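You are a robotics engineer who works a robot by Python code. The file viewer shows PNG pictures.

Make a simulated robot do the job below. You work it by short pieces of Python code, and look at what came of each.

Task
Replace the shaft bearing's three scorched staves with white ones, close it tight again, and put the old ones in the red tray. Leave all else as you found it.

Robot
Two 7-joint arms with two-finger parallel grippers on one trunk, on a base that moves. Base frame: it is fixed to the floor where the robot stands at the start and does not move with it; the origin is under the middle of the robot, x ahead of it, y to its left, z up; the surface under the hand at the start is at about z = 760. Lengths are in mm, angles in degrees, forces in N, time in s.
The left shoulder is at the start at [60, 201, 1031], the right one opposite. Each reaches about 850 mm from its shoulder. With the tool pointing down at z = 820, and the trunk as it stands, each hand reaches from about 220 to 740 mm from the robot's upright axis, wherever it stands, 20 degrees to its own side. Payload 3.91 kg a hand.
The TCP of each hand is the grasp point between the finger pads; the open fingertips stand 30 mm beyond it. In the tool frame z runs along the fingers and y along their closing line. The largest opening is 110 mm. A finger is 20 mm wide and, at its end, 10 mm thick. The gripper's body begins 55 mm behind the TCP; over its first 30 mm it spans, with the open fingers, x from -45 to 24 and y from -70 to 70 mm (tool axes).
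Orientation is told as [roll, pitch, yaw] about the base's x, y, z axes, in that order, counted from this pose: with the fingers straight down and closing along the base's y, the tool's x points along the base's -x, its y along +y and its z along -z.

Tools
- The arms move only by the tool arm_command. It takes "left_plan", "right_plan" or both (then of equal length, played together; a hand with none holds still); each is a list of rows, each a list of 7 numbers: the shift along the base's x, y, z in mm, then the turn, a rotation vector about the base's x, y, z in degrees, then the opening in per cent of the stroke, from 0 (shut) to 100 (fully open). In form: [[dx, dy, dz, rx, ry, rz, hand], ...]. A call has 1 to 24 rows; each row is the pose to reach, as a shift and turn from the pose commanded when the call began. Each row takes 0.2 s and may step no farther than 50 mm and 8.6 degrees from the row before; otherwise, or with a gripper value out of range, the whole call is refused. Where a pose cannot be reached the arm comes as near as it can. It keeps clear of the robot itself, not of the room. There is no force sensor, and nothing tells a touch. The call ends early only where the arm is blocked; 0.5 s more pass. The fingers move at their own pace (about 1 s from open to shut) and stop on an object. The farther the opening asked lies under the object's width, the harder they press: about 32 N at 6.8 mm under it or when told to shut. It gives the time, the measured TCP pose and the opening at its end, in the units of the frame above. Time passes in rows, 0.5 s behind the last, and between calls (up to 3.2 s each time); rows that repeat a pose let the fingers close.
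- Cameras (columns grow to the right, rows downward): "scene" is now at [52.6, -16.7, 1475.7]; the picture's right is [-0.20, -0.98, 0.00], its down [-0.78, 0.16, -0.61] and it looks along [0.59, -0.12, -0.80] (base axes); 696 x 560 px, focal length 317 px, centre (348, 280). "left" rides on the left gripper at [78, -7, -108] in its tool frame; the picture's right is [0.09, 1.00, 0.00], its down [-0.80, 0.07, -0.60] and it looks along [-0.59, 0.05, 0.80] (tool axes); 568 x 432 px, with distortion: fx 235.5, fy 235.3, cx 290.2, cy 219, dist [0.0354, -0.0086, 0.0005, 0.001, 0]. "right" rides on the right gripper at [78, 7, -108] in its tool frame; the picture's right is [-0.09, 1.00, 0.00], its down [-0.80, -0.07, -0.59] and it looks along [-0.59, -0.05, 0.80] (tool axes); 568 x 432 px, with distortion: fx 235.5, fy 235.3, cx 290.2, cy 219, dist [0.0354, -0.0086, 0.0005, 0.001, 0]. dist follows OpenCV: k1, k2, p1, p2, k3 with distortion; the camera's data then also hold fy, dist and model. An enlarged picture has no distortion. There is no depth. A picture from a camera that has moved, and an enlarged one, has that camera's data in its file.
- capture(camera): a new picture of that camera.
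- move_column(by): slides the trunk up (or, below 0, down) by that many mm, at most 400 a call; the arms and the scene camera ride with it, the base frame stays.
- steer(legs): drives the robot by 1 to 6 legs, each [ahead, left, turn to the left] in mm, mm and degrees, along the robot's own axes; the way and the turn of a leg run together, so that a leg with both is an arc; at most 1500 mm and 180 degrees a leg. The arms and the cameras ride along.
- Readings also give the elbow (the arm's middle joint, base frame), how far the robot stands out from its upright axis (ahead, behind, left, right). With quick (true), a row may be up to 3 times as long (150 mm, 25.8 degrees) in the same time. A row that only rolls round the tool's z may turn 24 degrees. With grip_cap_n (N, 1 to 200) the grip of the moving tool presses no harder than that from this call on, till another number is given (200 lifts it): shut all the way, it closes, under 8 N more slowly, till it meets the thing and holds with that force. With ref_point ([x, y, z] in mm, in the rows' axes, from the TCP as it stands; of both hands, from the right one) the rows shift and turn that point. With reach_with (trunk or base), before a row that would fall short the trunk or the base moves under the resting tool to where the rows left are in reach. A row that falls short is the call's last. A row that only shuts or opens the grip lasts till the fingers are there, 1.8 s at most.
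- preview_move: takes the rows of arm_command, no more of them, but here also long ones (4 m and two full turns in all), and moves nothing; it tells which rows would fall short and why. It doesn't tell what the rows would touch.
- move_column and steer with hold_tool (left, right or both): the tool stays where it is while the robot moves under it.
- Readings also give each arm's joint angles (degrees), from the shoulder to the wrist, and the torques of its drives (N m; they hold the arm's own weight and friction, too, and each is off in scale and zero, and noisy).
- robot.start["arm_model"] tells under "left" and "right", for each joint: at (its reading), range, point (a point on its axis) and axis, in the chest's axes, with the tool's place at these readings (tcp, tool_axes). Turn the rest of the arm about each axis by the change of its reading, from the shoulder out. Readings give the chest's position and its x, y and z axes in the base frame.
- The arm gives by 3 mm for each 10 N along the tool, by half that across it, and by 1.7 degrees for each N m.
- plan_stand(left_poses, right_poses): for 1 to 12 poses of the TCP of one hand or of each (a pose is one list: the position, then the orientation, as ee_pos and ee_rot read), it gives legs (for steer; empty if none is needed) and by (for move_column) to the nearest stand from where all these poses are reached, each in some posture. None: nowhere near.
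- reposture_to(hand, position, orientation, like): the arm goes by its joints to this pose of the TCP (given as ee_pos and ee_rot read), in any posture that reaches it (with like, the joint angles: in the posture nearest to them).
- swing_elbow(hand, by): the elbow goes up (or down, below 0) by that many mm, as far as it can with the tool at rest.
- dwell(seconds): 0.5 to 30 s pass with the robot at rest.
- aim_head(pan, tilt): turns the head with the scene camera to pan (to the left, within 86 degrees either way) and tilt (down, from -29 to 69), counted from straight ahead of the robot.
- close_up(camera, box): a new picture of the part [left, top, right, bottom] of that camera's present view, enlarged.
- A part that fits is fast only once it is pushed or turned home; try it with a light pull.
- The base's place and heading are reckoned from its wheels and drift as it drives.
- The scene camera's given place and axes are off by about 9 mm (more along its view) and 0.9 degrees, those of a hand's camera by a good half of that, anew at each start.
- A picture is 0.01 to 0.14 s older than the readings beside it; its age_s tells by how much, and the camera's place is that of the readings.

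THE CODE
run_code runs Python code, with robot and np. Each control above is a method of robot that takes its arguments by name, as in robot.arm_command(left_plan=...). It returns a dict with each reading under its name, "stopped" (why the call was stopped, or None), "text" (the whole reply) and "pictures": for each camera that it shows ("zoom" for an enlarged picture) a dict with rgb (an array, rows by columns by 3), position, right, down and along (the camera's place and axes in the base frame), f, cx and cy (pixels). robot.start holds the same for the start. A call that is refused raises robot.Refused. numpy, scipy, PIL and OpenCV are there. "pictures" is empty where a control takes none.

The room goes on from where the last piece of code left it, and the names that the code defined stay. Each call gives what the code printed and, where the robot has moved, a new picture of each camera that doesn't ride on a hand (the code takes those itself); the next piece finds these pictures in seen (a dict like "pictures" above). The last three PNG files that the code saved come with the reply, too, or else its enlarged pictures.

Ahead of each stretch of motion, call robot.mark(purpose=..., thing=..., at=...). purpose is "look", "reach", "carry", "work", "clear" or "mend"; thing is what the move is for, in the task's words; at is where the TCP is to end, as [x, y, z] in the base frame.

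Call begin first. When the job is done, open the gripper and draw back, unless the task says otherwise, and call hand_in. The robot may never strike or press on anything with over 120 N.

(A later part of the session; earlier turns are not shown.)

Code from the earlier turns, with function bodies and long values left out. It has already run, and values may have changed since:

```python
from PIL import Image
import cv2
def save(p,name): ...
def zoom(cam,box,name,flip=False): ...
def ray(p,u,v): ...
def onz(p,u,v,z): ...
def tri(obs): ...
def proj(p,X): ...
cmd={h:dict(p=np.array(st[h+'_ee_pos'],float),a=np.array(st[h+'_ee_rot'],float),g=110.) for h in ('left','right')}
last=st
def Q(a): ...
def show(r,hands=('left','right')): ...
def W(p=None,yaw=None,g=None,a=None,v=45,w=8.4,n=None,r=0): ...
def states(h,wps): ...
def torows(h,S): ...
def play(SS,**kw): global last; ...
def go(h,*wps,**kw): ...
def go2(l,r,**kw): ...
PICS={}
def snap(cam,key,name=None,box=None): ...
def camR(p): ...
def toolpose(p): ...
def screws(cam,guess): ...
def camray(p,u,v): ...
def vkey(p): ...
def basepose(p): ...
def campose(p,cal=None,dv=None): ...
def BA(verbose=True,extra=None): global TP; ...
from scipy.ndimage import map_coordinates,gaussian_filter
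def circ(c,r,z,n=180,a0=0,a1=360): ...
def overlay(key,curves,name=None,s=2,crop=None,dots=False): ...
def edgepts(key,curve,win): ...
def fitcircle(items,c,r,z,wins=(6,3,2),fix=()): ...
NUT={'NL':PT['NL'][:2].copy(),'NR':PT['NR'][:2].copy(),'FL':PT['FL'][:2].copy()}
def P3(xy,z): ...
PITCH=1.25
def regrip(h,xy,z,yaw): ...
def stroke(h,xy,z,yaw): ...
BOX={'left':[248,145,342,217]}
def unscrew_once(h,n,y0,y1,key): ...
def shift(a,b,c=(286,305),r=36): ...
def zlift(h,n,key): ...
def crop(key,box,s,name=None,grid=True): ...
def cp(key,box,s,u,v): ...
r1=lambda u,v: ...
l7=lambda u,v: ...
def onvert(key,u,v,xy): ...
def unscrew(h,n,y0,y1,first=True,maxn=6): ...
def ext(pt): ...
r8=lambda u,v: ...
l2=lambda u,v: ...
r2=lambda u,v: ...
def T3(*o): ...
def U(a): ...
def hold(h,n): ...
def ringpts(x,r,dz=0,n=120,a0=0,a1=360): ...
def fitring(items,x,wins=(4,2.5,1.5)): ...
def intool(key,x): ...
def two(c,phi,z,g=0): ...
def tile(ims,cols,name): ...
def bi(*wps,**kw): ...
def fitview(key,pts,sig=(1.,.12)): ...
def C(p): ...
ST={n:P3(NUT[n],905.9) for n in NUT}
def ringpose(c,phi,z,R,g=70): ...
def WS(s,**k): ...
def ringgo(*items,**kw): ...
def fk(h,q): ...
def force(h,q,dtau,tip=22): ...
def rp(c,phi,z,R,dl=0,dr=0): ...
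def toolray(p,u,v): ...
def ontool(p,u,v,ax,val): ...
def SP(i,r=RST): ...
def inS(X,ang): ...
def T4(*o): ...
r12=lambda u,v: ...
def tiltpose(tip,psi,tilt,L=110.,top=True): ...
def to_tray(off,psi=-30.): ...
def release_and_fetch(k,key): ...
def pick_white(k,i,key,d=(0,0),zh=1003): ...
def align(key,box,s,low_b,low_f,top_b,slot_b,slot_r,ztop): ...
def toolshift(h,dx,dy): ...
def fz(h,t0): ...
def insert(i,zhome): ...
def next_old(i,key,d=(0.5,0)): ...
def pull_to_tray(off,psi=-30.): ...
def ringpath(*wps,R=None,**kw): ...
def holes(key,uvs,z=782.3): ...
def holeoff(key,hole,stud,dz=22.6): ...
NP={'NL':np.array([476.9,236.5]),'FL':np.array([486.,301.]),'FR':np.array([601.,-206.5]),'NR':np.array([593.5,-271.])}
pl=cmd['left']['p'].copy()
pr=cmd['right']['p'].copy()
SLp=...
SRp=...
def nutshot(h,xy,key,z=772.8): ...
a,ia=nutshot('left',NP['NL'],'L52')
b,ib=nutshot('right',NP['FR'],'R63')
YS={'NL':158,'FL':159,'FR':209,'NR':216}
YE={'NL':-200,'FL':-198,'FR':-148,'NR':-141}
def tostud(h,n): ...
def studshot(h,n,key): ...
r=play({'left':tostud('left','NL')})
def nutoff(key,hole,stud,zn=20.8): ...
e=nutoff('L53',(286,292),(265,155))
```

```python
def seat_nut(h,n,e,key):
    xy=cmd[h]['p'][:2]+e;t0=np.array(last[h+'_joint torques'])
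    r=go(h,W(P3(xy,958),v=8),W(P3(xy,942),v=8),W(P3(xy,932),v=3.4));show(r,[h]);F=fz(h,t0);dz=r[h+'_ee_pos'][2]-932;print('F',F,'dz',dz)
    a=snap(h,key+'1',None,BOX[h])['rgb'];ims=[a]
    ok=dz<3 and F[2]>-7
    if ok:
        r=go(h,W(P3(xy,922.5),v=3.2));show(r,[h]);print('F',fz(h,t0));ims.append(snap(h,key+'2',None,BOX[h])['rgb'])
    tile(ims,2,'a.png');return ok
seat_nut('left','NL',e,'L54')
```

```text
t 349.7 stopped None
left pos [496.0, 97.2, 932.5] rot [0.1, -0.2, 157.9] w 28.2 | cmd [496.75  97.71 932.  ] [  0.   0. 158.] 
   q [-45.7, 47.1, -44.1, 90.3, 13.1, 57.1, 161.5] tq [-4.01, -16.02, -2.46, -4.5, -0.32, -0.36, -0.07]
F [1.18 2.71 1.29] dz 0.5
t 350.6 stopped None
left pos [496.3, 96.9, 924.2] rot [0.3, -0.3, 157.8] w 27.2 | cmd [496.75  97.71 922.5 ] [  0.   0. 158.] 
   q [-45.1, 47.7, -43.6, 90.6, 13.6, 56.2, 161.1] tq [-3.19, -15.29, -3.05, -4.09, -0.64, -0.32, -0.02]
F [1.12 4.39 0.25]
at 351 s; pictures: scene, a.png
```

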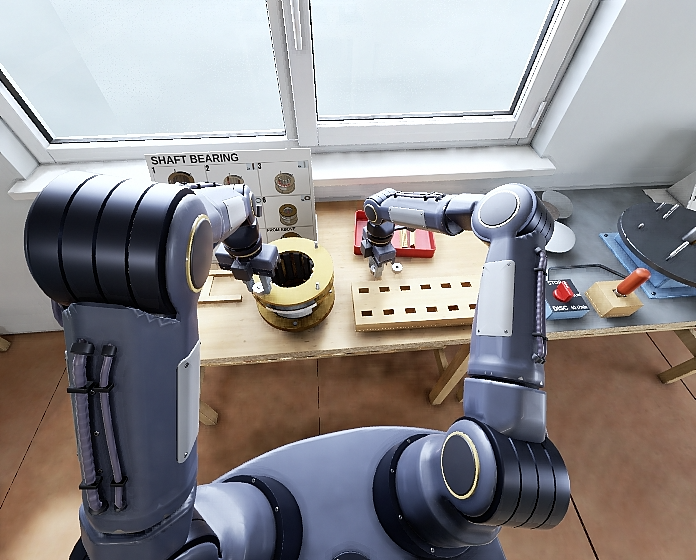

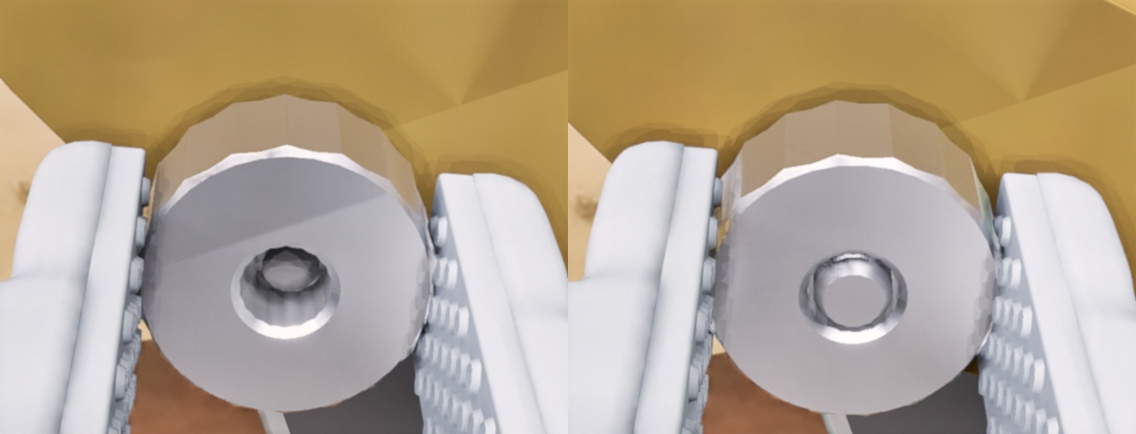

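```python
ZTH=924.3;tin={}
def zn(n): return max(919.,ZTH-PITCH*tin[n]/360)
def screw_stroke(h,n,first=False,amount=None):
    if first: tin[n]=0.
    else: regrip(h,NUT[n],zn(n),YS[n])
    a=snap(h,'in%s%da'%(n,tin[n]),None,BOX[h])['rgb'];y0=cmd[h]['a'][2];y1=YE[n] if amount is None else y0-amount
    tin[n]+=y0-y1
    r=stroke(h,NUT[n],zn(n)-1.3,y1);print(n,tin[n]);show(r,[h])
    b=snap(h,'in%s%db'%(n,tin[n]),None,BOX[h])['rgb']
    return [a[130:420,130:440],b[130:420,130:440]]
robot.mark(purpose='work',thing='screw the near-left nut down',at=list(P3(NUT['NL'],919)))
ims=screw_stroke('left','NL',True);tile(ims,2,'a.png')
```

```text
NL 358.0
t 354.0 stopped None
left pos [495.6, 97.1, 922.6] rot [0.1, 0.0, 159.8] w 27.1 | cmd [495.19  96.38 921.76] [   0.    0. -200.] 
   q [7.7, 45.3, 37.1, 91.1, -48.2, 68.5, -152.2] tq [-4.42, -16.41, 4.27, -2.74, 0.12, 0.53, -0.06]
at 354 s; pictures: scene, a.png
```

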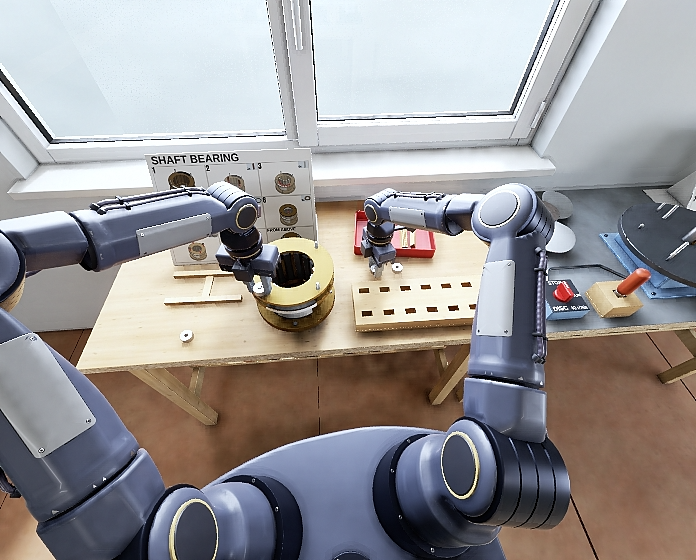

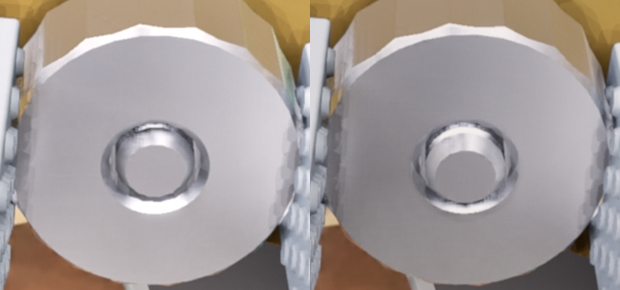

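```python
ims=[]
for k in range(3): ims+=screw_stroke('left','NL')
ims+=[PICS['L4']['rgb'][130:420,130:440]]
tile(ims,4,'a.png')
```

```text
NL 716.0
t 361.9 stopped None
left pos [496.2, 96.2, 922.0] rot [-0.1, -0.3, 159.9] w 27.0 | cmd [495.19  96.38 920.51] [   0.    0. -200.] 
   q [7.5, 45.4, 36.9, 90.9, -48.2, 68.7, -152.2] tq [-3.9, -16.15, 3.52, -2.64, -0.35, 0.47, -0.04]
NL 1074.0
t 370.5 stopped None
left pos [495.0, 96.9, 921.9] rot [0.0, -0.2, 160.0] w 28.3 | cmd [495.19  96.38 919.27] [   0.    0. -200.] 
   q [7.8, 45.5, 37.3, 91.1, -48.4, 68.6, -151.8] tq [-5.35, -17.23, 4.29, -3.27, -0.01, -0.28, -0.05]
NL 1432.0
t 378.8 stopped None
left pos [496.7, 96.9, 920.6] rot [0.1, 0.0, 159.7] w 28.6 | cmd [495.19  96.38 918.03] [   0.    0. -200.] 
   q [7.6, 45.6, 36.8, 91.2, -48.3, 68.0, -152.3] tq [-4.6, -15.84, 4.04, -3.25, -0.44, -0.09, -0.04]
at 379 s; pictures: scene, a.png
```

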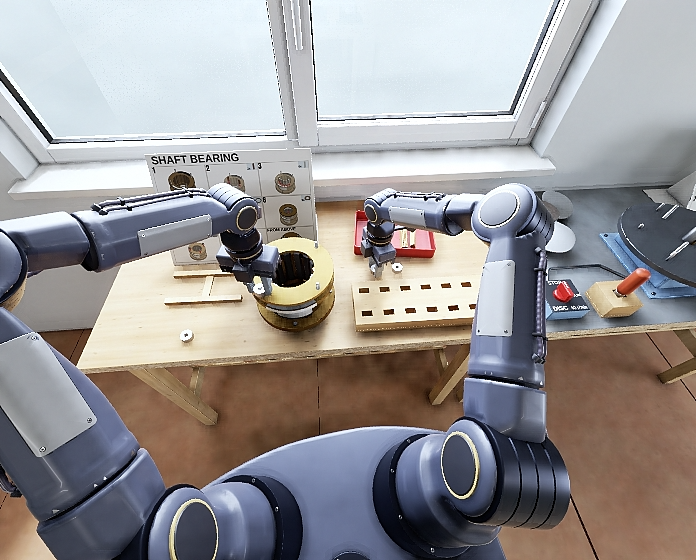

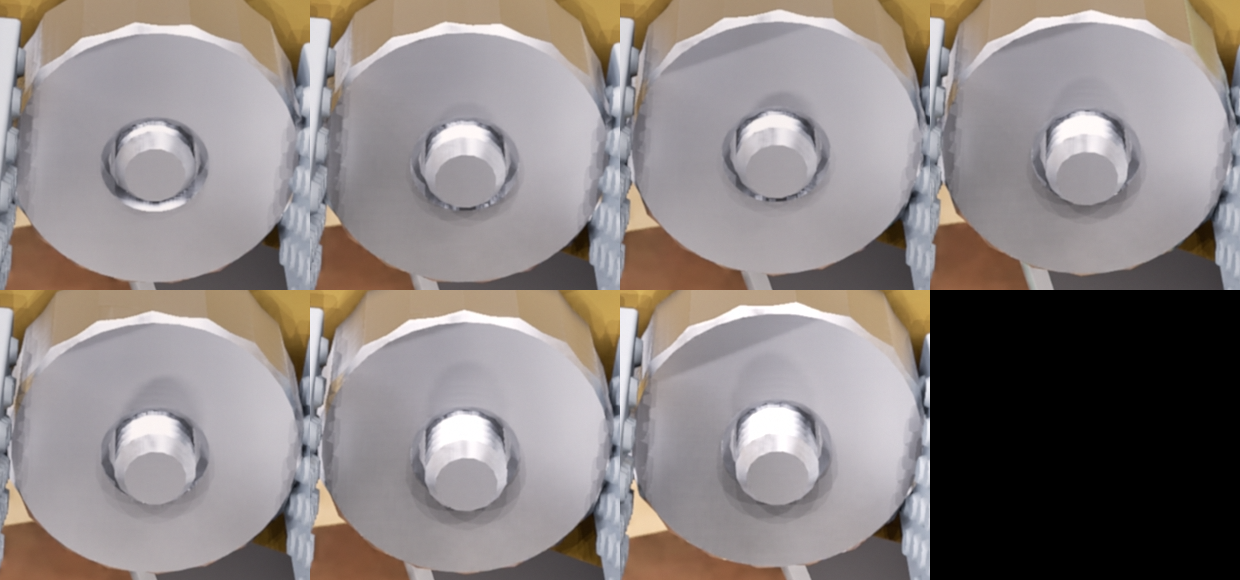

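```python
regrip('left',NUT['NL'],919.3,-10);print(last['left_gripper_width'],last['left_joint torques'][6])
ims=[snap('left','tNL0',None,BOX['left'])['rgb'][80:420,130:440]]
for k in range(4):
    y=cmd['left']['a'][2]-45
    r=go('left',W(P3(NUT['NL'],918.8),yaw=y,w=15));tq=r['left_joint torques'][6];print(y,r['left_ee_rot'],r['left_gripper_width'],'tq7',tq)
    ims.append(snap('left','tNL%d'%(k+1),None,BOX['left'])['rgb'][80:420,130:440])
    if abs(tq)>.3: break
tile(ims,4,'a.png')
```

```text
27.0 0.06
-55.0 [0.1, 0.2, -54.5] 27.0 tq7 -0.36
at 383 s; pictures: scene, a.png
```

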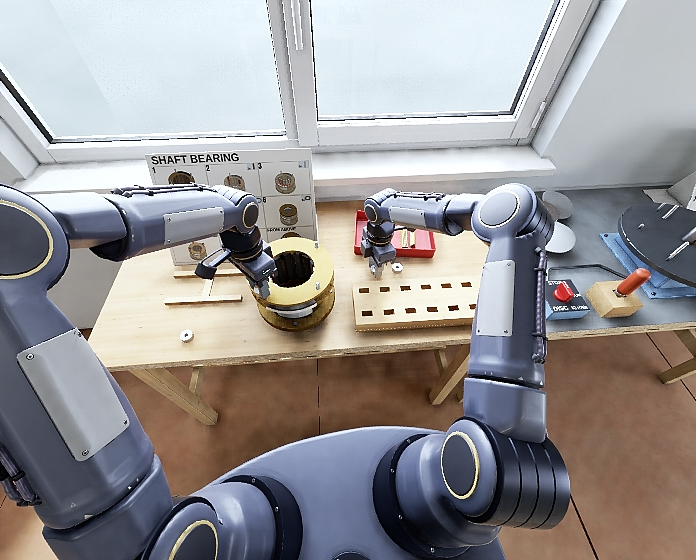

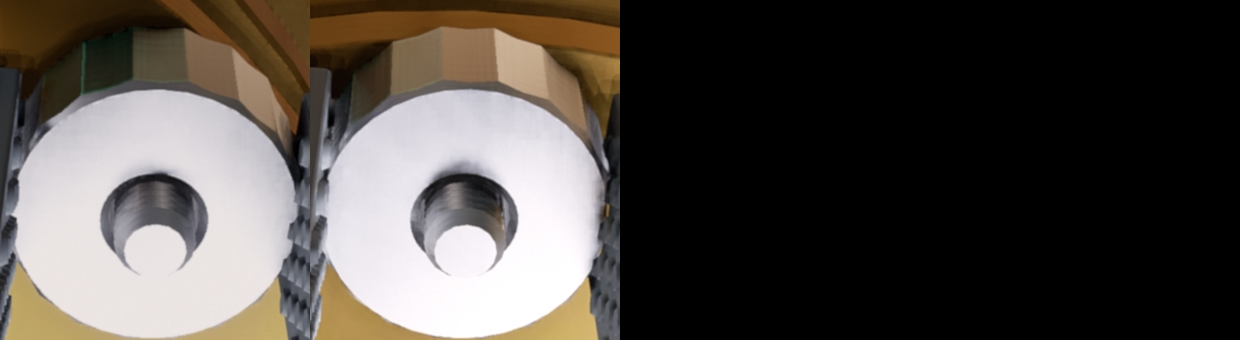

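```python
for k in range(2):
    y=cmd['left']['a'][2]-10
    r=go('left',W(P3(NUT['NL'],918.8),yaw=y,w=5));tq=r['left_joint torques'][6];print(y,r['left_ee_rot'],r['left_gripper_width'],'tq7',tq)
    ims.append(snap('left','tNL%d'%(k+5),None,BOX['left'])['rgb'][80:420,130:440])
    if abs(tq)>1.2: break
tile(ims,4,'a.png')
```

```text
-65.0 [0.2, 0.1, -64.2] 27.2 tq7 -0.55
-75.0 [-0.1, 0.2, -73.4] 27.2 tq7 -0.64
at 384 s; pictures: scene, a.png
```

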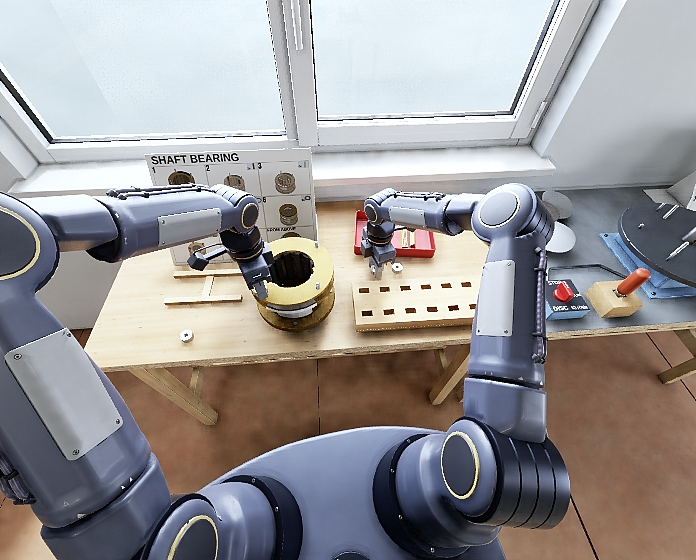

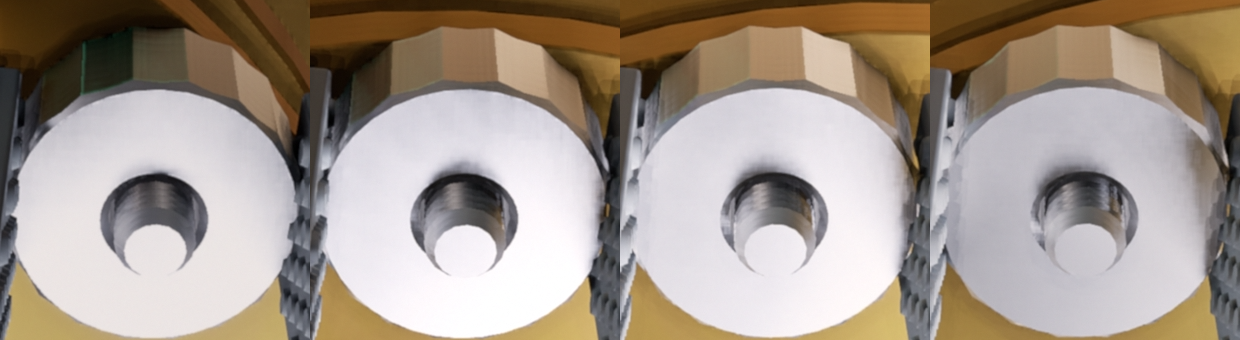

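```python
ims=ims[-1:]
for k in range(3):
    y=cmd['left']['a'][2]-10
    r=go('left',W(P3(NUT['NL'],918.8),yaw=y,w=5));tq=r['left_joint torques'][6];print(y,r['left_ee_rot'],r['left_gripper_width'],'tq7',tq)
    ims.append(snap('left','tNL%d'%(k+7),None,BOX['left'])['rgb'][80:420,130:440])
    if abs(tq)>1.2 or abs(tq)<.5: break
tile(ims,4,'a.png')
```

```text
-85.0 [-0.1, 0.1, -84.2] 28.0 tq7 -0.47
at 385 s; pictures: scene, a.png
```

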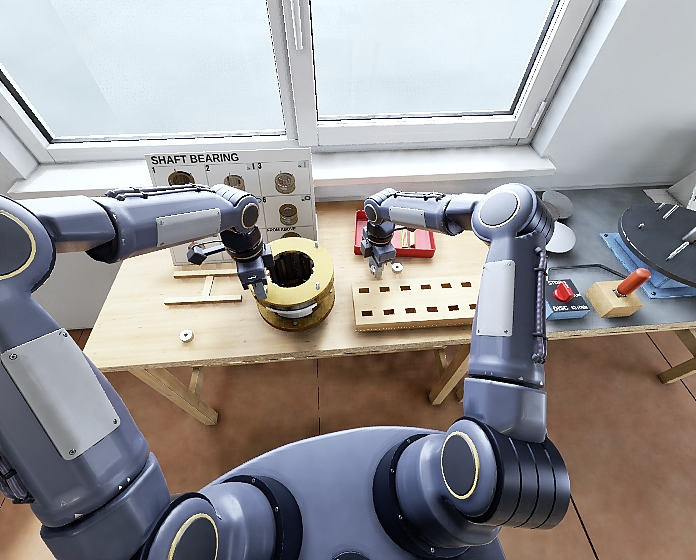

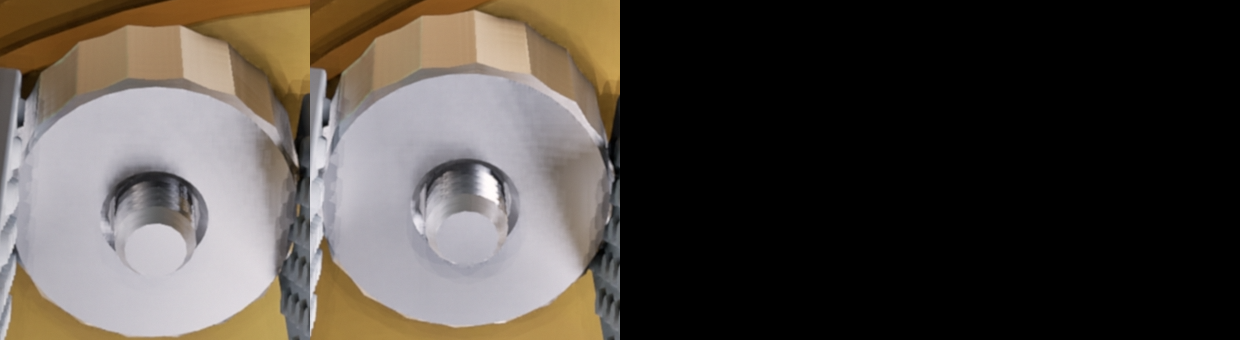

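```python
YS.update(FL=135,FR=190,NR=197);YE.update(FL=-185,FR=-130,NR=-123)
robot.mark(purpose='clear',thing='let go of the near-left nut',at=list(P3(NUT['NL'],960)))
r=go('left',W(g=44));snap('left','L55',None,BOX['left'])
robot.mark(purpose='carry',thing='far-right nut to its stud (left hand reaches for the far-left nut)',at=list(P3(NUT['FR'],925)))
SLp=states('left',[W(P3(NUT['NL'],962),yaw=-70,v=20,r=18),W(P3(NP['FL']+[0,-8],955),yaw=20,g=46,v=30,r=45),W(P3(NP['FL'],830),yaw=60,v=25)])
SRp=tostud('right','FR');print(len(SLp),len(SRp))
r=play({'left':SLp,'right':hold('right',max(0,len(SLp)-len(SRp)))+SRp});show(r)
studshot('right','FR','R65');a,ia=nutshot('left',NP['FL'],'L56');Image.fromarray(ia).save('b.png')
```

```text
18 14
t 390.8 stopped None
left pos [487.3, 299.7, 831.8] rot [0.1, 0.1, 59.9] w 46.3 | cmd [486. 301. 830.] [ 0.  0. 60.] 
   q [-1.9, 41.0, -19.7, 95.9, -10.3, 40.7, 54.6] tq [-5.53, -16.61, 0.16, -3.57, -0.04, -0.12, -0.01]
right pos [610.0, -46.0, 974.7] rot [0.0, -0.2, -169.9] w 28.4 | cmd [608.72 -45.72 974.  ] [  0.   0. 190.] 
   q [-3.5, 62.9, 42.5, 50.6, -54.2, 89.5, -152.5] tq [-4.78, -25.2, 3.87, -4.14, -0.15, -0.02, -0.08]
L56 hole (array([486.15, 301.4 ,   5.25, 772.8 ]), 0.10225597176433032, 100)
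at 391 s; pictures: scene, a.png, b.png
```

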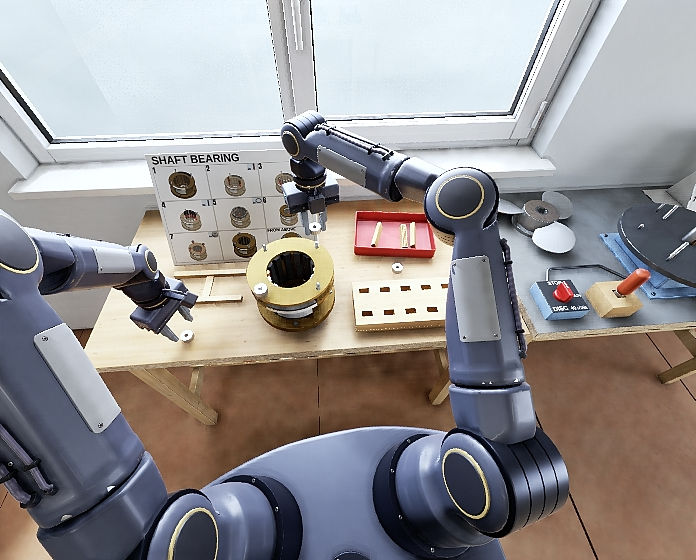

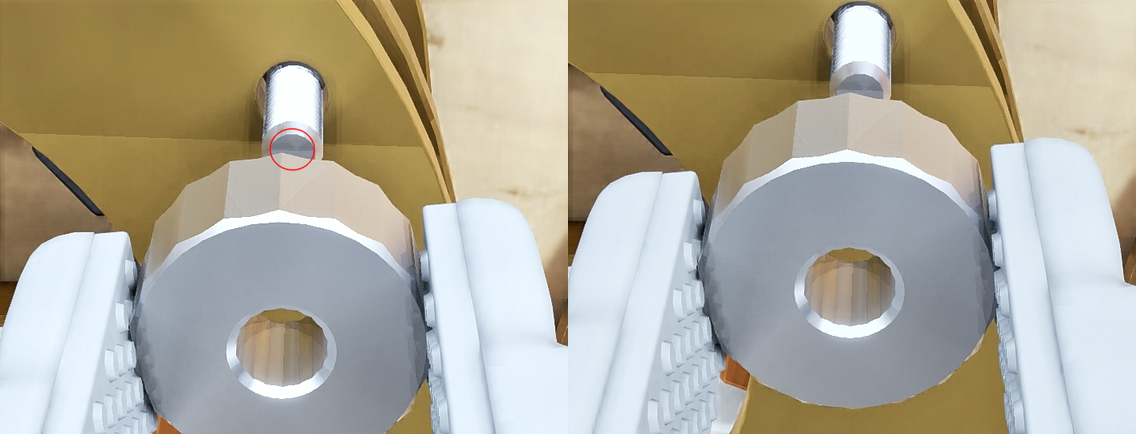

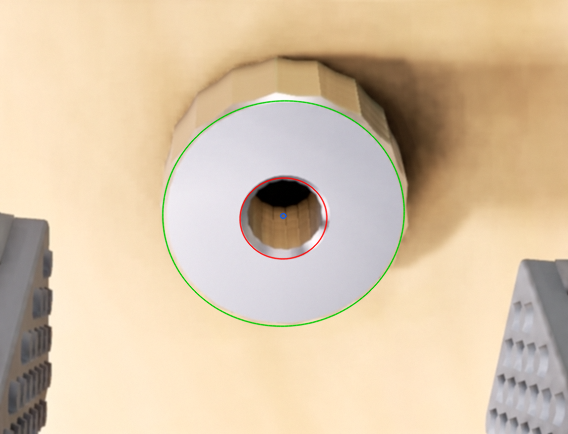

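```python
e=nutoff('R65',(282,292),(292.5,157),zn=20.2)
if np.linalg.norm(e)<3: seat_nut('right','FR',e,'R66')
```

```text
hole [-0.46 -0.11 20.2 ] stud [-1.73  0.11 68.52] world shift [-1.4  -0.46] tcp [609.65 -45.41 974.42]
t 392.6 stopped None
right pos [607.0, -46.5, 932.2] rot [0.0, -0.3, -169.9] w 28.4 | cmd [607.32 -46.18 932.  ] [  0.   0. 190.] 
   q [-1.4, 64.6, 41.2, 55.2, -55.0, 84.1, -150.7] tq [-5.05, -24.64, 4.08, -4.08, -0.27, -0.08, -0.04]
F [ 0.41  0.04 -0.28] dz 0.20000000000004547
t 393.6 stopped None
right pos [607.7, -45.4, 923.3] rot [0.1, -0.2, -169.9] w 28.4 | cmd [607.32 -46.18 922.5 ] [  0.   0. 190.] 
   q [-1.2, 65.2, 40.8, 55.5, -55.3, 83.2, -150.5] tq [-5.04, -23.33, 3.94, -4.11, -0.2, 0.01, -0.03]
F [ 0.02  0.06 -1.21]
at 394 s; pictures: scene, a.png
```

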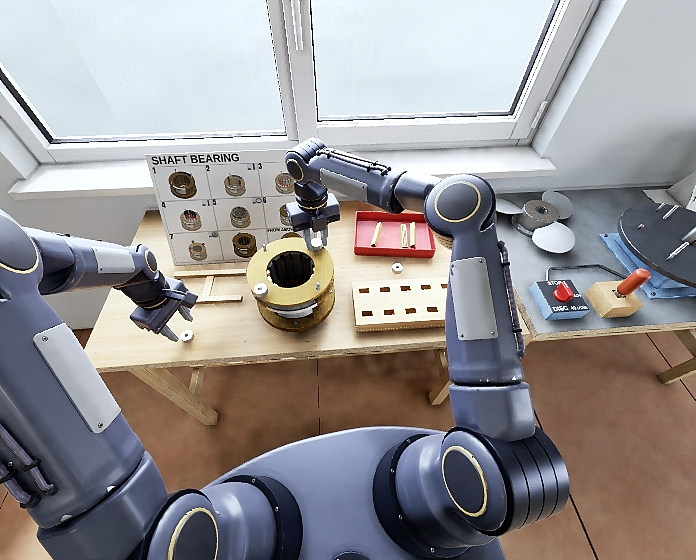

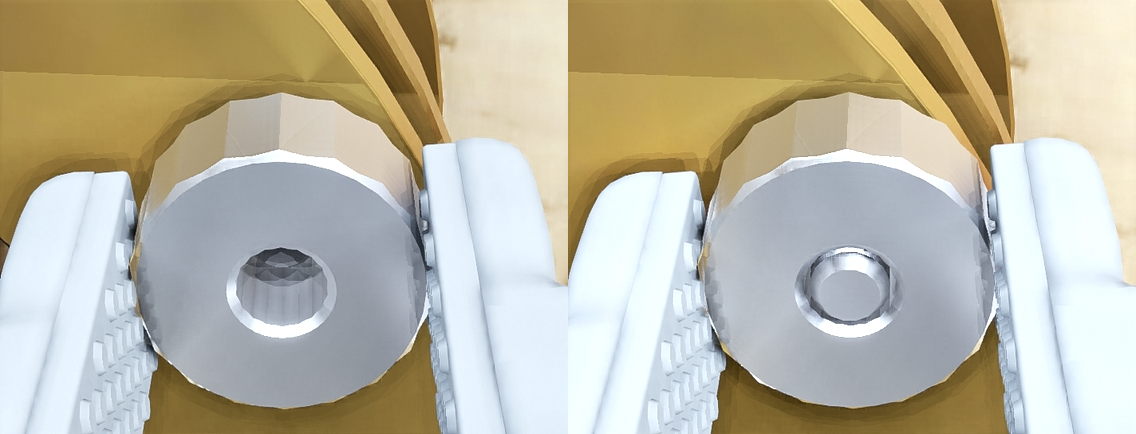

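```python
ZTH=923.8
robot.mark(purpose='work',thing='screw the far-right nut down',at=list(P3(NUT['FR'],919)))
ims=screw_stroke('right','FR',True);tile(ims,2,'a.png')
```

```text
FR 320.0
t 396.9 stopped None
right pos [608.6, -47.4, 922.5] rot [0.0, -0.1, -130.2] w 28.4 | cmd [608.72 -45.72 921.39] [   0.    0. -130.] 
   q [-23.3, 60.1, -11.6, 55.4, -9.8, 71.2, 150.8] tq [-5.04, -21.99, 0.7, -5.54, 0.07, -0.33, -0.02]
at 397 s; pictures: scene, a.png
```

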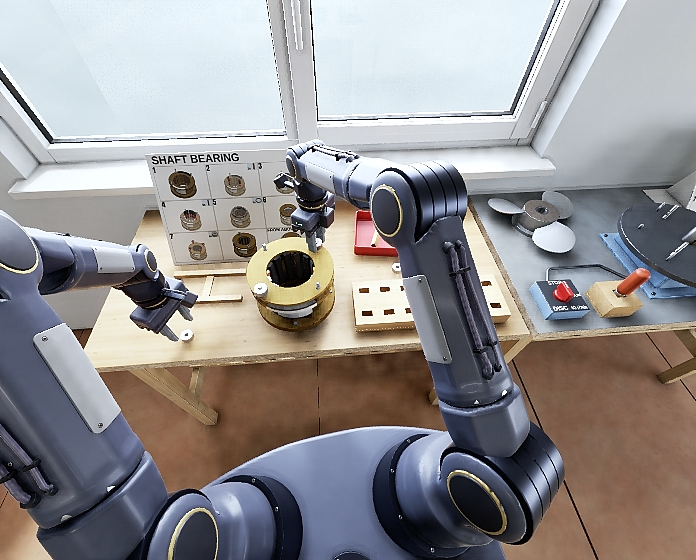

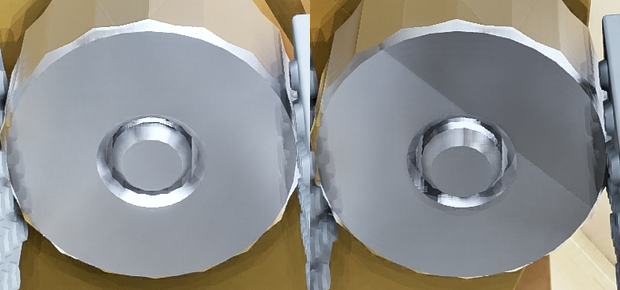

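```python
def tighten(h,n,y0):
    regrip(h,NUT[n],zn(n),y0)
    ims=[snap(h,'t%s0'%n,None,BOX[h])['rgb'][80:420,130:440]]
    y=y0-(1450-tin[n])
    r=go(h,W(P3(NUT[n],918.8),yaw=y,w=23.9),W(P3(NUT[n],918.8),yaw=y-40,w=8));tin[n]=1490
    pk=0
    for k in range(9):
        tq=abs(last[h+'_joint torques'][6]);print(tin[n],last[h+'_ee_rot'],last[h+'_gripper_width'],'tq7',last[h+'_joint torques'][6])
        ims.append(snap(h,'t%s%d'%(n,k+1),None,BOX[h])['rgb'][80:420,130:440])
        if tq>1.1 or (pk>.45 and tq<pk-.03): break
        pk=max(pk,tq);st=10 if tq>.25 else 25
        r=go(h,W(P3(NUT[n],918.8),yaw=cmd[h]['a'][2]-st,w=8));tin[n]+=st
    tile(ims,4,'a.png')
for k in range(3): ims+=screw_stroke('right','FR')
tile(ims,4,'b.png')
tighten('right','FR',170)
```

```text
FR 640.0
t 404.4 stopped None
right pos [608.7, -47.1, 922.3] rot [-0.1, -0.1, -130.0] w 28.4 | cmd [608.72 -45.72 920.28] [   0.    0. -130.] 
   q [-22.7, 60.2, -10.4, 55.1, -10.9, 71.4, 151.2] tq [-4.54, -20.99, 0.24, -5.68, -0.14, -0.45, 0.03]
FR 960.0
t 412.1 stopped None
right pos [607.7, -46.1, 919.2] rot [0.2, 0.1, -130.1] w 28.7 | cmd [608.72 -45.72 919.17] [   0.    0. -130.] 
   q [-22.5, 60.1, -9.9, 55.5, -11.2, 70.9, 151.4] tq [-5.06, -22.12, 1.42, -5.68, 0.13, -0.34, -0.03]
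FR 1280.0
t 419.7 stopped None
right pos [608.1, -45.8, 919.7] rot [0.0, -0.1, -130.4] w 29.2 | cmd [608.72 -45.72 918.06] [   0.    0. -130.] 
   q [-22.4, 60.3, -9.8, 55.3, -11.3, 71.1, 151.7] tq [-5.42, -22.28, 0.81, -6.62, -0.06, -0.93, -0.02]
1490 [0.0, 0.1, -39.4] 28.6 tq7 0.31
1500 [0.0, 0.2, -49.3] 29.2 tq7 0.2
1525 [-0.1, 0.2, -73.8] 27.0 tq7 0.44
1535 [-0.1, 0.2, -84.1] 28.2 tq7 0.32
1545 [-0.1, 0.1, -94.6] 28.8 tq7 0.12
1570 [-0.2, 0.0, -118.8] 27.9 tq7 0.31
1580 [-0.2, -0.2, -129.2] 29.0 tq7 0.28
1590 [-0.1, -0.2, -139.6] 29.3 tq7 0.16
1615 [0.0, -0.1, -164.0] 27.1 tq7 0.46
at 435 s; pictures: scene, b.png, a.png
```

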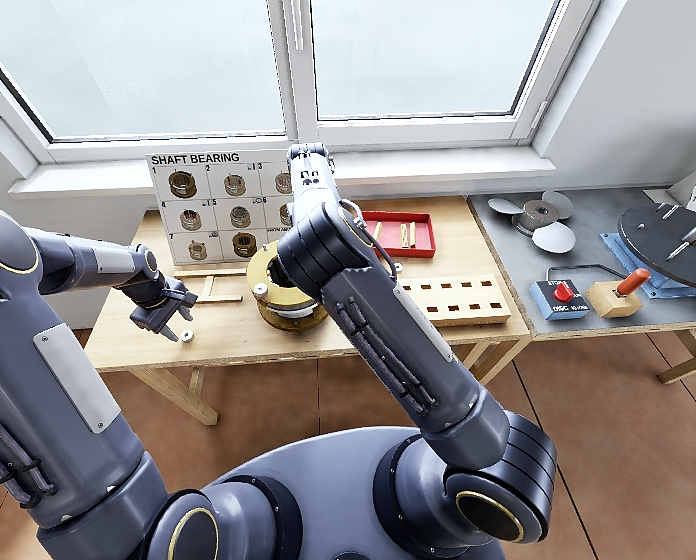

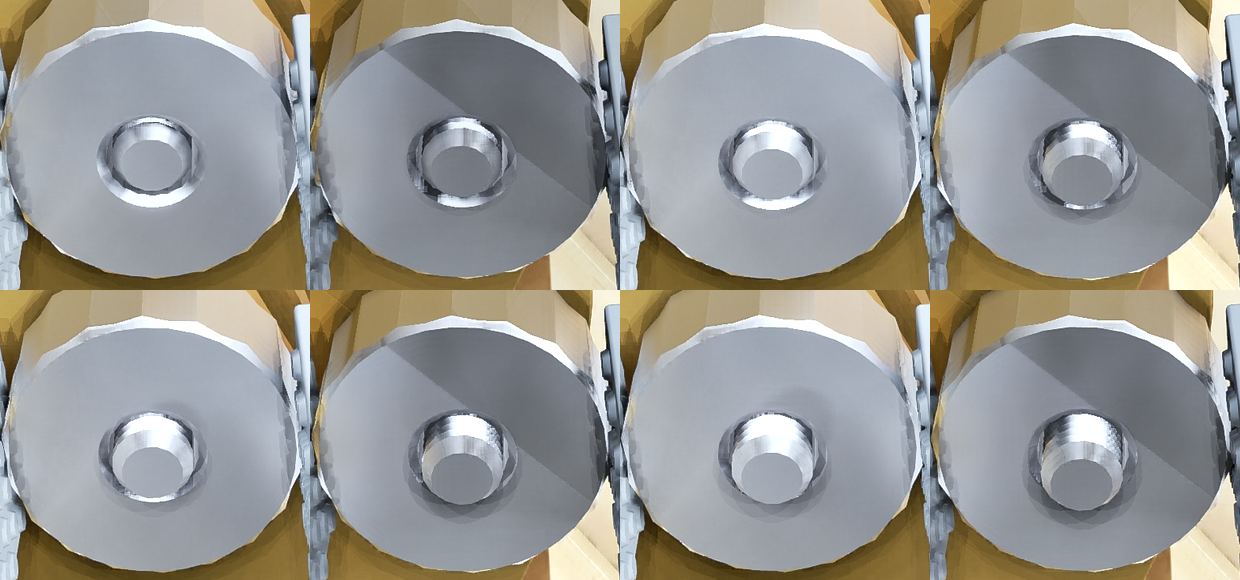

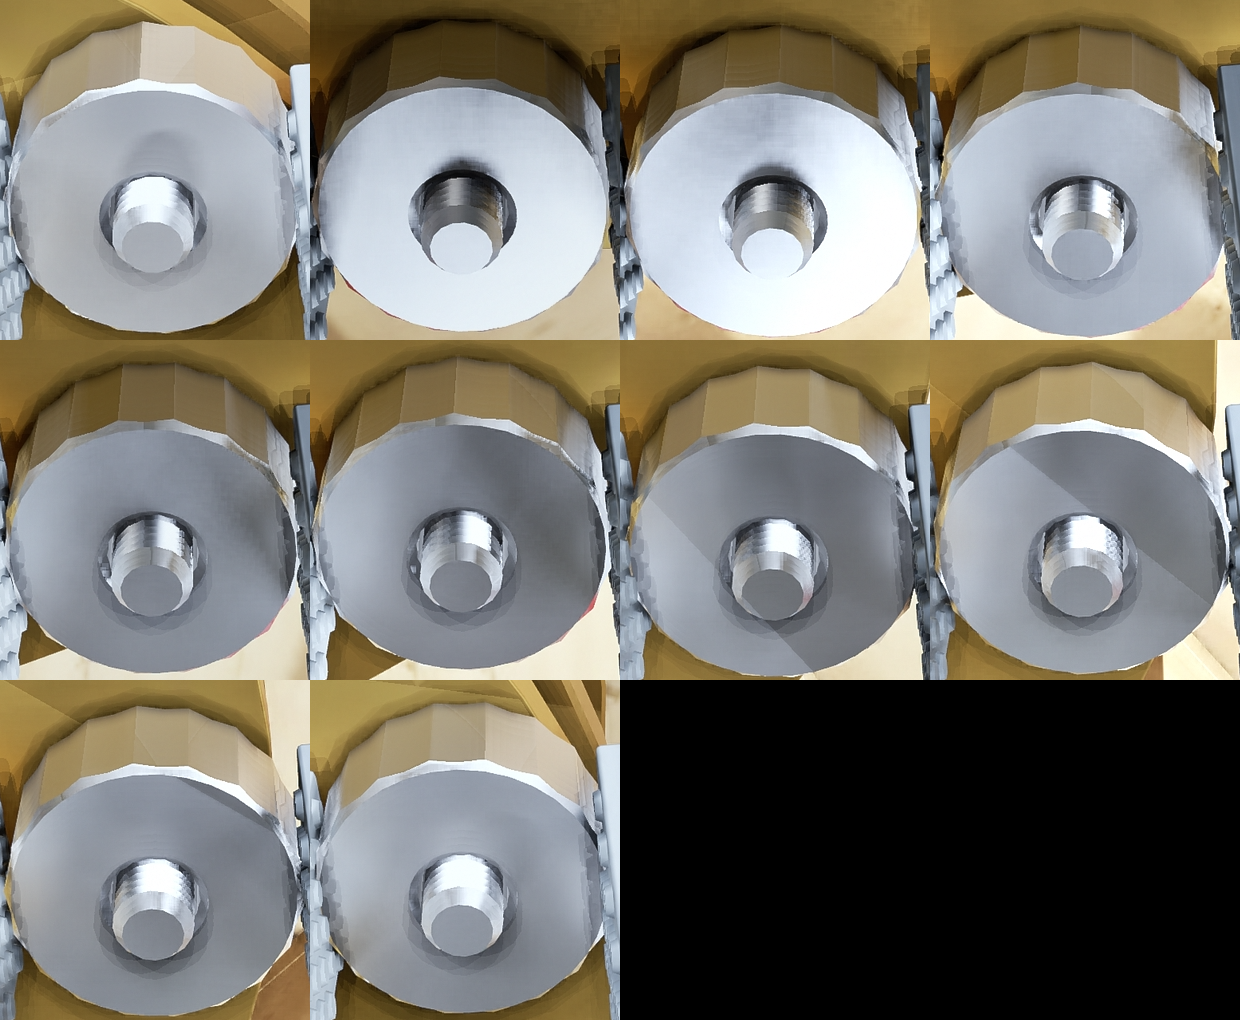

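```python
tile([crop(k,[200,215,370,370],3.3) for k in ('FR_0a','tFR9','L4','L55')],2,'a.png')
tile([crop(k,[130,70,440,200],2) for k in ('FR_0a','tFR9','L4','L55')],2,'b.png')
for k in ('FR_0a','tFR9','L4','L55'): print(k,PICS[k]['rot'])
```

```text
FR_0a [   0.    -0.2 -148. ]
tFR9 [   0.    -0.1 -164. ]
L4 [ -0.2  -0.1 154.8]
L55 [ -0.2   0.1 -85. ]
at 435 s; pictures: a.png, b.png
```

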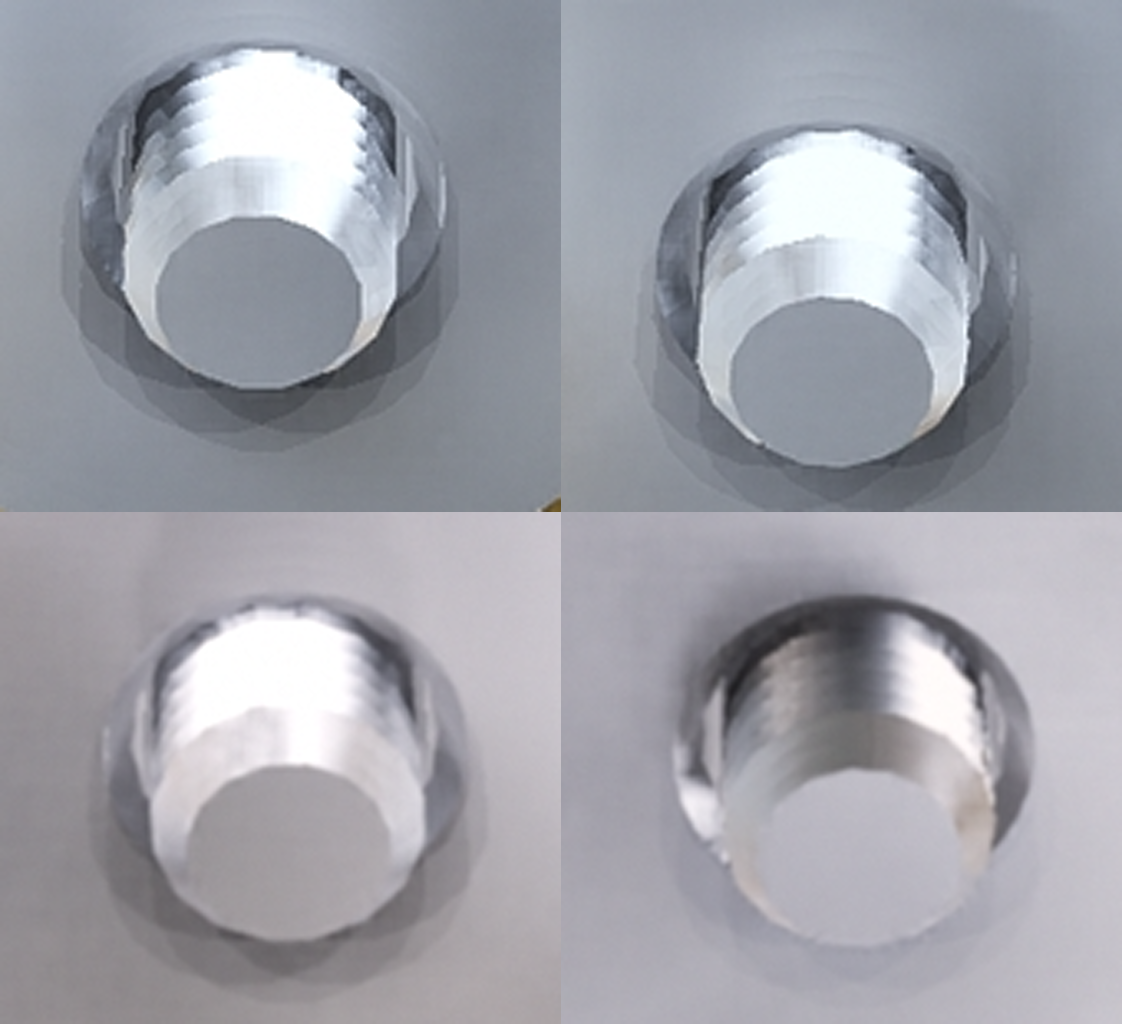

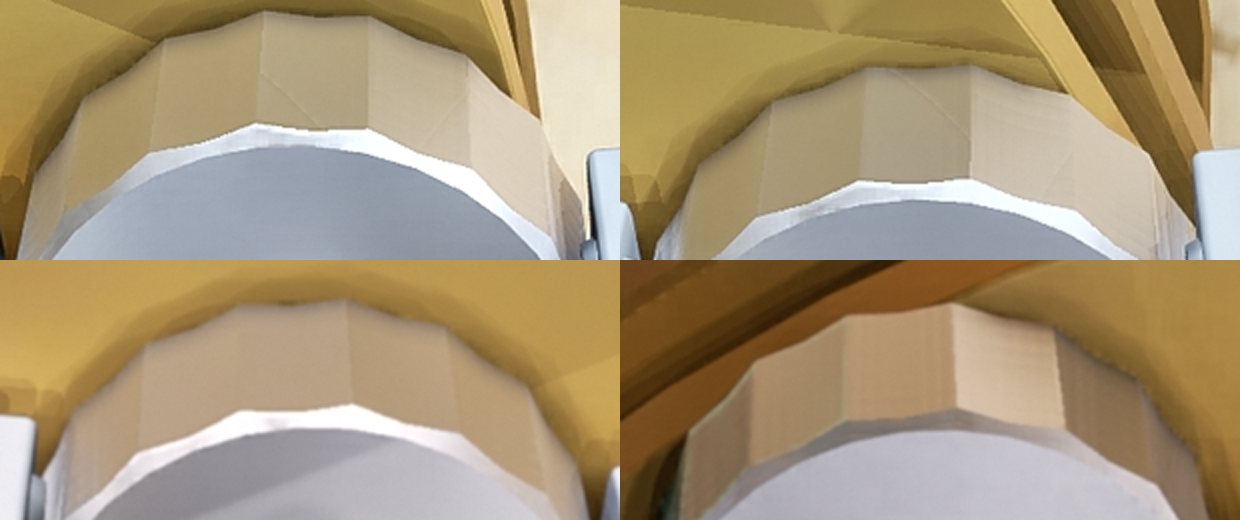

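```python
def knurl(key,n):
    """world angle (mod ridge pitch) of the nut's ridges, from its outline on the far side and near-side top edge"""
    p=C(key);t,Rt=basepose(PICS[key]);zt=898.8
    c=ontool(PICS[key],283,290,2,t[2]-zt);c=(t+Rt@c)[:2]
    o=fitcircle([(key,0,360)],c,14.3,zt+.5,wins=(16,8,4),fix=(2,3))[0]
    yaw=PICS[key]['rot'][2];ang=np.arange(-60,60,.25)+yaw+180
    g=cv2.cvtColor(p['rgb'],cv2.COLOR_RGB2LAB).astype(float);prof=0
    for z in np.linspace(889,896,8):
        P=np.stack([o[0]+14.9*np.cos(np.radians(ang)),o[1]+14.9*np.sin(np.radians(ang)),z+0*ang],1);uv=proj(p,P)-.5
        prof=prof+np.stack([map_coordinates(g[...,k],[uv[:,1],uv[:,0]],order=1) for k in range(3)],1)
    d=np.sqrt(np.linalg.norm(np.gradient(gaussian_filter(prof,(2,0)),axis=0),axis=1));d-=d.mean()
    out=[]
    for N in (16,18,20):
        s=(d*np.exp(1j*N*np.radians(ang))).sum();out.append((N,round(abs(s)/len(d),2),round(np.degrees(np.angle(s))/N%(360/N),1)))
    return out
for k in ['FR_0a']+['tFR%d'%i for i in range(10)]+['L4','tNL0','tNL1','tNL5','tNL6','tNL7','L55']: print(k,PICS[k]['rot'][2],knurl(k,0))
```

```text
FR_0a -148.0 [(16, np.float64(0.21), np.float64(12.6)), (18, np.float64(0.29), np.float64(13.9)), (20, np.float64(0.07), np.float64(14.2))]
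tFR0 170.1 [(16, np.float64(0.15), np.float64(12.4)), (18, np.float64(0.22), np.float64(10.2)), (20, np.float64(0.17), np.float64(7.6))]
tFR1 -39.4 [(16, np.float64(0.12), np.float64(8.5)), (18, np.float64(0.26), np.float64(2.8)), (20, np.float64(0.05), np.float64(12.3))]
tFR2 -49.3 [(16, np.float64(0.36), np.float64(8.4)), (18, np.float64(0.3), np.float64(1.9)), (20, np.float64(0.1), np.float64(4.2))]
tFR3 -73.8 [(16, np.float64(0.23), np.float64(11.9)), (18, np.float64(0.29), np.float64(1.7)), (20, np.float64(0.1), np.float64(10.2))]
tFR4 -84.1 [(16, np.float64(0.27), np.float64(12.8)), (18, np.float64(0.38), np.float64(0.6)), (20, np.float64(0.09), np.float64(8.1))]
tFR5 -94.6 [(16, np.float64(0.29), np.float64(11.2)), (18, np.float64(0.36), np.float64(0.6)), (20, np.float64(0.18), np.float64(14.1))]
tFR6 -118.8 [(16, np.float64(0.24), np.float64(15.5)), (18, np.float64(0.27), np.float64(2.0)), (20, np.float64(0.07), np.float64(10.8))]
tFR7 -129.2 [(16, np.float64(0.27), np.float64(15.7)), (18, np.float64(0.25), np.float64(3.3)), (20, np.float64(0.11), np.float64(11.3))]
tFR8 -139.6 [(16, np.float64(0.14), np.float64(21.6)), (18, np.float64(0.3), np.float64(2.2)), (20, np.float64(0.09), np.float64(4.4))]
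tFR9 -164.0 [(16, np.float64(0.29), np.float64(0.7)), (18, np.float64(0.29), np.float64(2.5)), (20, np.float64(0.04), np.float64(11.1))]
L4 154.8 [(16, np.float64(0.04), np.float64(15.6)), (18, np.float64(0.16), np.float64(13.8)), (20, np.float64(0.09), np.float64(9.7))]
tNL0 -9.7 [(16, np.float64(0.44), np.float64(3.4)), (18, np.float64(0.45), np.float64(2.9)), (20, np.float64(0.27), np.float64(3.4))]
tNL1 -54.5 [(16, np.float64(0.44), np.float64(5.1)), (18, np.float64(0.58), np.float64(18.4)), (20, np.float64(0.09), np.float64(12.2))]
tNL5 -64.2 [(16, np.float64(0.47), np.float64(19.0)), (18, np.float64(0.63), np.float64(9.5)), (20, np.float64(0.06), np.float64(17.5))]
tNL6 -73.4 [(16, np.float64(0.38), np.float64(10.2)), (18, np.float64(0.54), np.float64(1.1)), (20, np.float64(0.07), np.float64(10.1))]
tNL7 -84.2 [(16, np.float64(0.29), np.float64(7.9)), (18, np.float64(0.44), np.float64(16.9)), (20, np.float64(0.17), np.float64(6.6))]
L55 -85.0 [(16, np.float64(0.36), np.float64(6.4)), (18, np.float64(0.45), np.float64(16.5)), (20, np.float64(0.16), np.float64(7.9))]
at 435 s; pictures: none, as the robot has not moved
```

```python
for a,b in (('L4','L5'),('FR_0a','FR_0b'),('FL_0a','FL_0b'),('NR_0a','NR_0b')):
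    pa,pb=knurl(a,0)[1],knurl(b,0)[1];ya,yb=PICS[a]['rot'][2],PICS[b]['rot'][2]
    print(a,pa,pb,'slip',round(((yb-ya)-(pb[2]-pa[2])+10)%20-10,1))
ks=sorted(k for k in PICS if k.startswith('inFR'));print(ks)
for a,b in (('inFR0a','inFR320b'),('inFR320a','inFR640b'),('inFR640a','inFR960b'),('inFR960a','inFR1280b'),('inNL0a','inNL358b'),('inNL358a','inNL716b'),('inNL716a','inNL1074b'),('inNL1074a','inNL1432b')):
    pa,pb=knurl(a,0)[1],knurl(b,0)[1];ya,yb=PICS[a]['rot'][2],PICS[b]['rot'][2]
    print(a,pa[2],pb[2],'slip',round(((yb-ya)-(pb[2]-pa[2])+10)%20-10,1))
```

```text
L4 (18, np.float64(0.16), np.float64(13.8)) (18, np.float64(0.58), np.float64(16.3)) slip -2.1
FR_0a (18, np.float64(0.29), np.float64(13.9)) (18, np.float64(0.23), np.float64(12.0)) slip -0.6
FL_0a (18, np.float64(0.29), np.float64(11.7)) (18, np.float64(0.27), np.float64(10.4)) slip -1.1
NR_0a (18, np.float64(0.27), np.float64(15.0)) (18, np.float64(0.2), np.float64(12.3)) slip -0.6
['inFR0a', 'inFR1280b', 'inFR320a', 'inFR320b', 'inFR640a', 'inFR640b', 'inFR960a', 'inFR960b']
inFR0a 7.2 9.2 slip -2.3
inFR320a 9.7 10.2 slip -0.7
inFR640a 10.6 9.3 slip 1.1
inFR960a 10.2 9.3 slip 0.4
inNL0a 7.5 10.2 slip -0.7
inNL358a 11.2 12.1 slip 1.1
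inNL716a 0.2 2.6 slip -0.4
inNL1074a 4.7 5.1 slip 1.3
at 435 s; pictures: none, as the robot has not moved
```

```python
robot.mark(purpose='reach',thing='far-left nut on the table (right hand lets go of the far-right nut)',at=list(P3(NP['FL'],793)))
g=NP['FL']+[-.3,.8]
r=go('left',W(P3(g,803),v=15),W(P3(g,792.8),v=5))
r=go2([W(g=0)],[W(g=44)]);show(r);zl=r['left_ee_pos'][2]
robot.mark(purpose='carry',thing='far-left nut to its stud (right hand reaches for the near-right nut)',at=list(P3(NUT['FL'],925)))
SRp=states('right',[W(P3(NUT['FR'],962),yaw=-140,v=20,r=18),W(P3(NP['NR']+[2,8],955),yaw=-30,g=46,v=30,r=45),W(P3(NP['NR'],830),yaw=20,v=25)])
SLp=tostud('left','FL');print(len(SLp),len(SRp))
r=play({'right':SRp,'left':hold('left',max(0,len(SRp)-len(SLp)))+SLp});show(r)
studshot('left','FL','L57');a,ia=nutshot('right',NP['NR'],'R67');Image.fromarray(ia).save('b.png')
```

```text
t 437.3 stopped None
left pos [485.6, 302.1, 792.9] rot [0.3, -0.1, 59.8] w 28.5 | cmd [485.7 301.8 792.8] [ 0.  0. 60.] 
   q [-0.1, 46.0, -19.6, 95.7, -10.0, 35.6, 54.4] tq [-5.11, -18.16, 0.32, -3.39, -0.08, -0.09, -0.04]
right pos [608.2, -45.6, 917.6] rot [-0.4, -0.3, -175.2] w 44.7 | cmd [608.72 -45.72 918.8 ] [   0.    0. -175.] 
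   q [-41.5, 73.5, -63.2, 55.4, 40.6, 77.2, 172.3] tq [-4.31, -23.46, -4.35, -5.04, -0.24, -0.02, -0.04]
16 24
t 443.5 stopped None
left pos [623.6, 82.1, 975.6] rot [-0.2, -0.3, 134.9] w 28.5 | cmd [623.33  82.09 974.  ] [  0.   0. 135.] 
   q [-28.3, 59.9, -31.0, 48.6, 6.6, 79.5, 144.0] tq [-7.31, -22.51, -1.43, -5.18, -0.08, -0.08, -0.05]
right pos [593.5, -268.7, 830.4] rot [-0.1, -0.2, 19.9] w 45.5 | cmd [ 593.5 -271.   830. ] [ 0.  0. 20.] 
   q [-7.0, 56.3, -25.4, 69.6, 1.2, 53.8, -27.9] tq [-4.63, -22.51, -0.78, -5.51, -0.23, 0.03, -0.02]
R67 hole (array([ 594.39, -270.12,    5.25,  772.8 ]), 0.10944868518775053, 112)
at 443 s; pictures: scene, a.png, b.png
```

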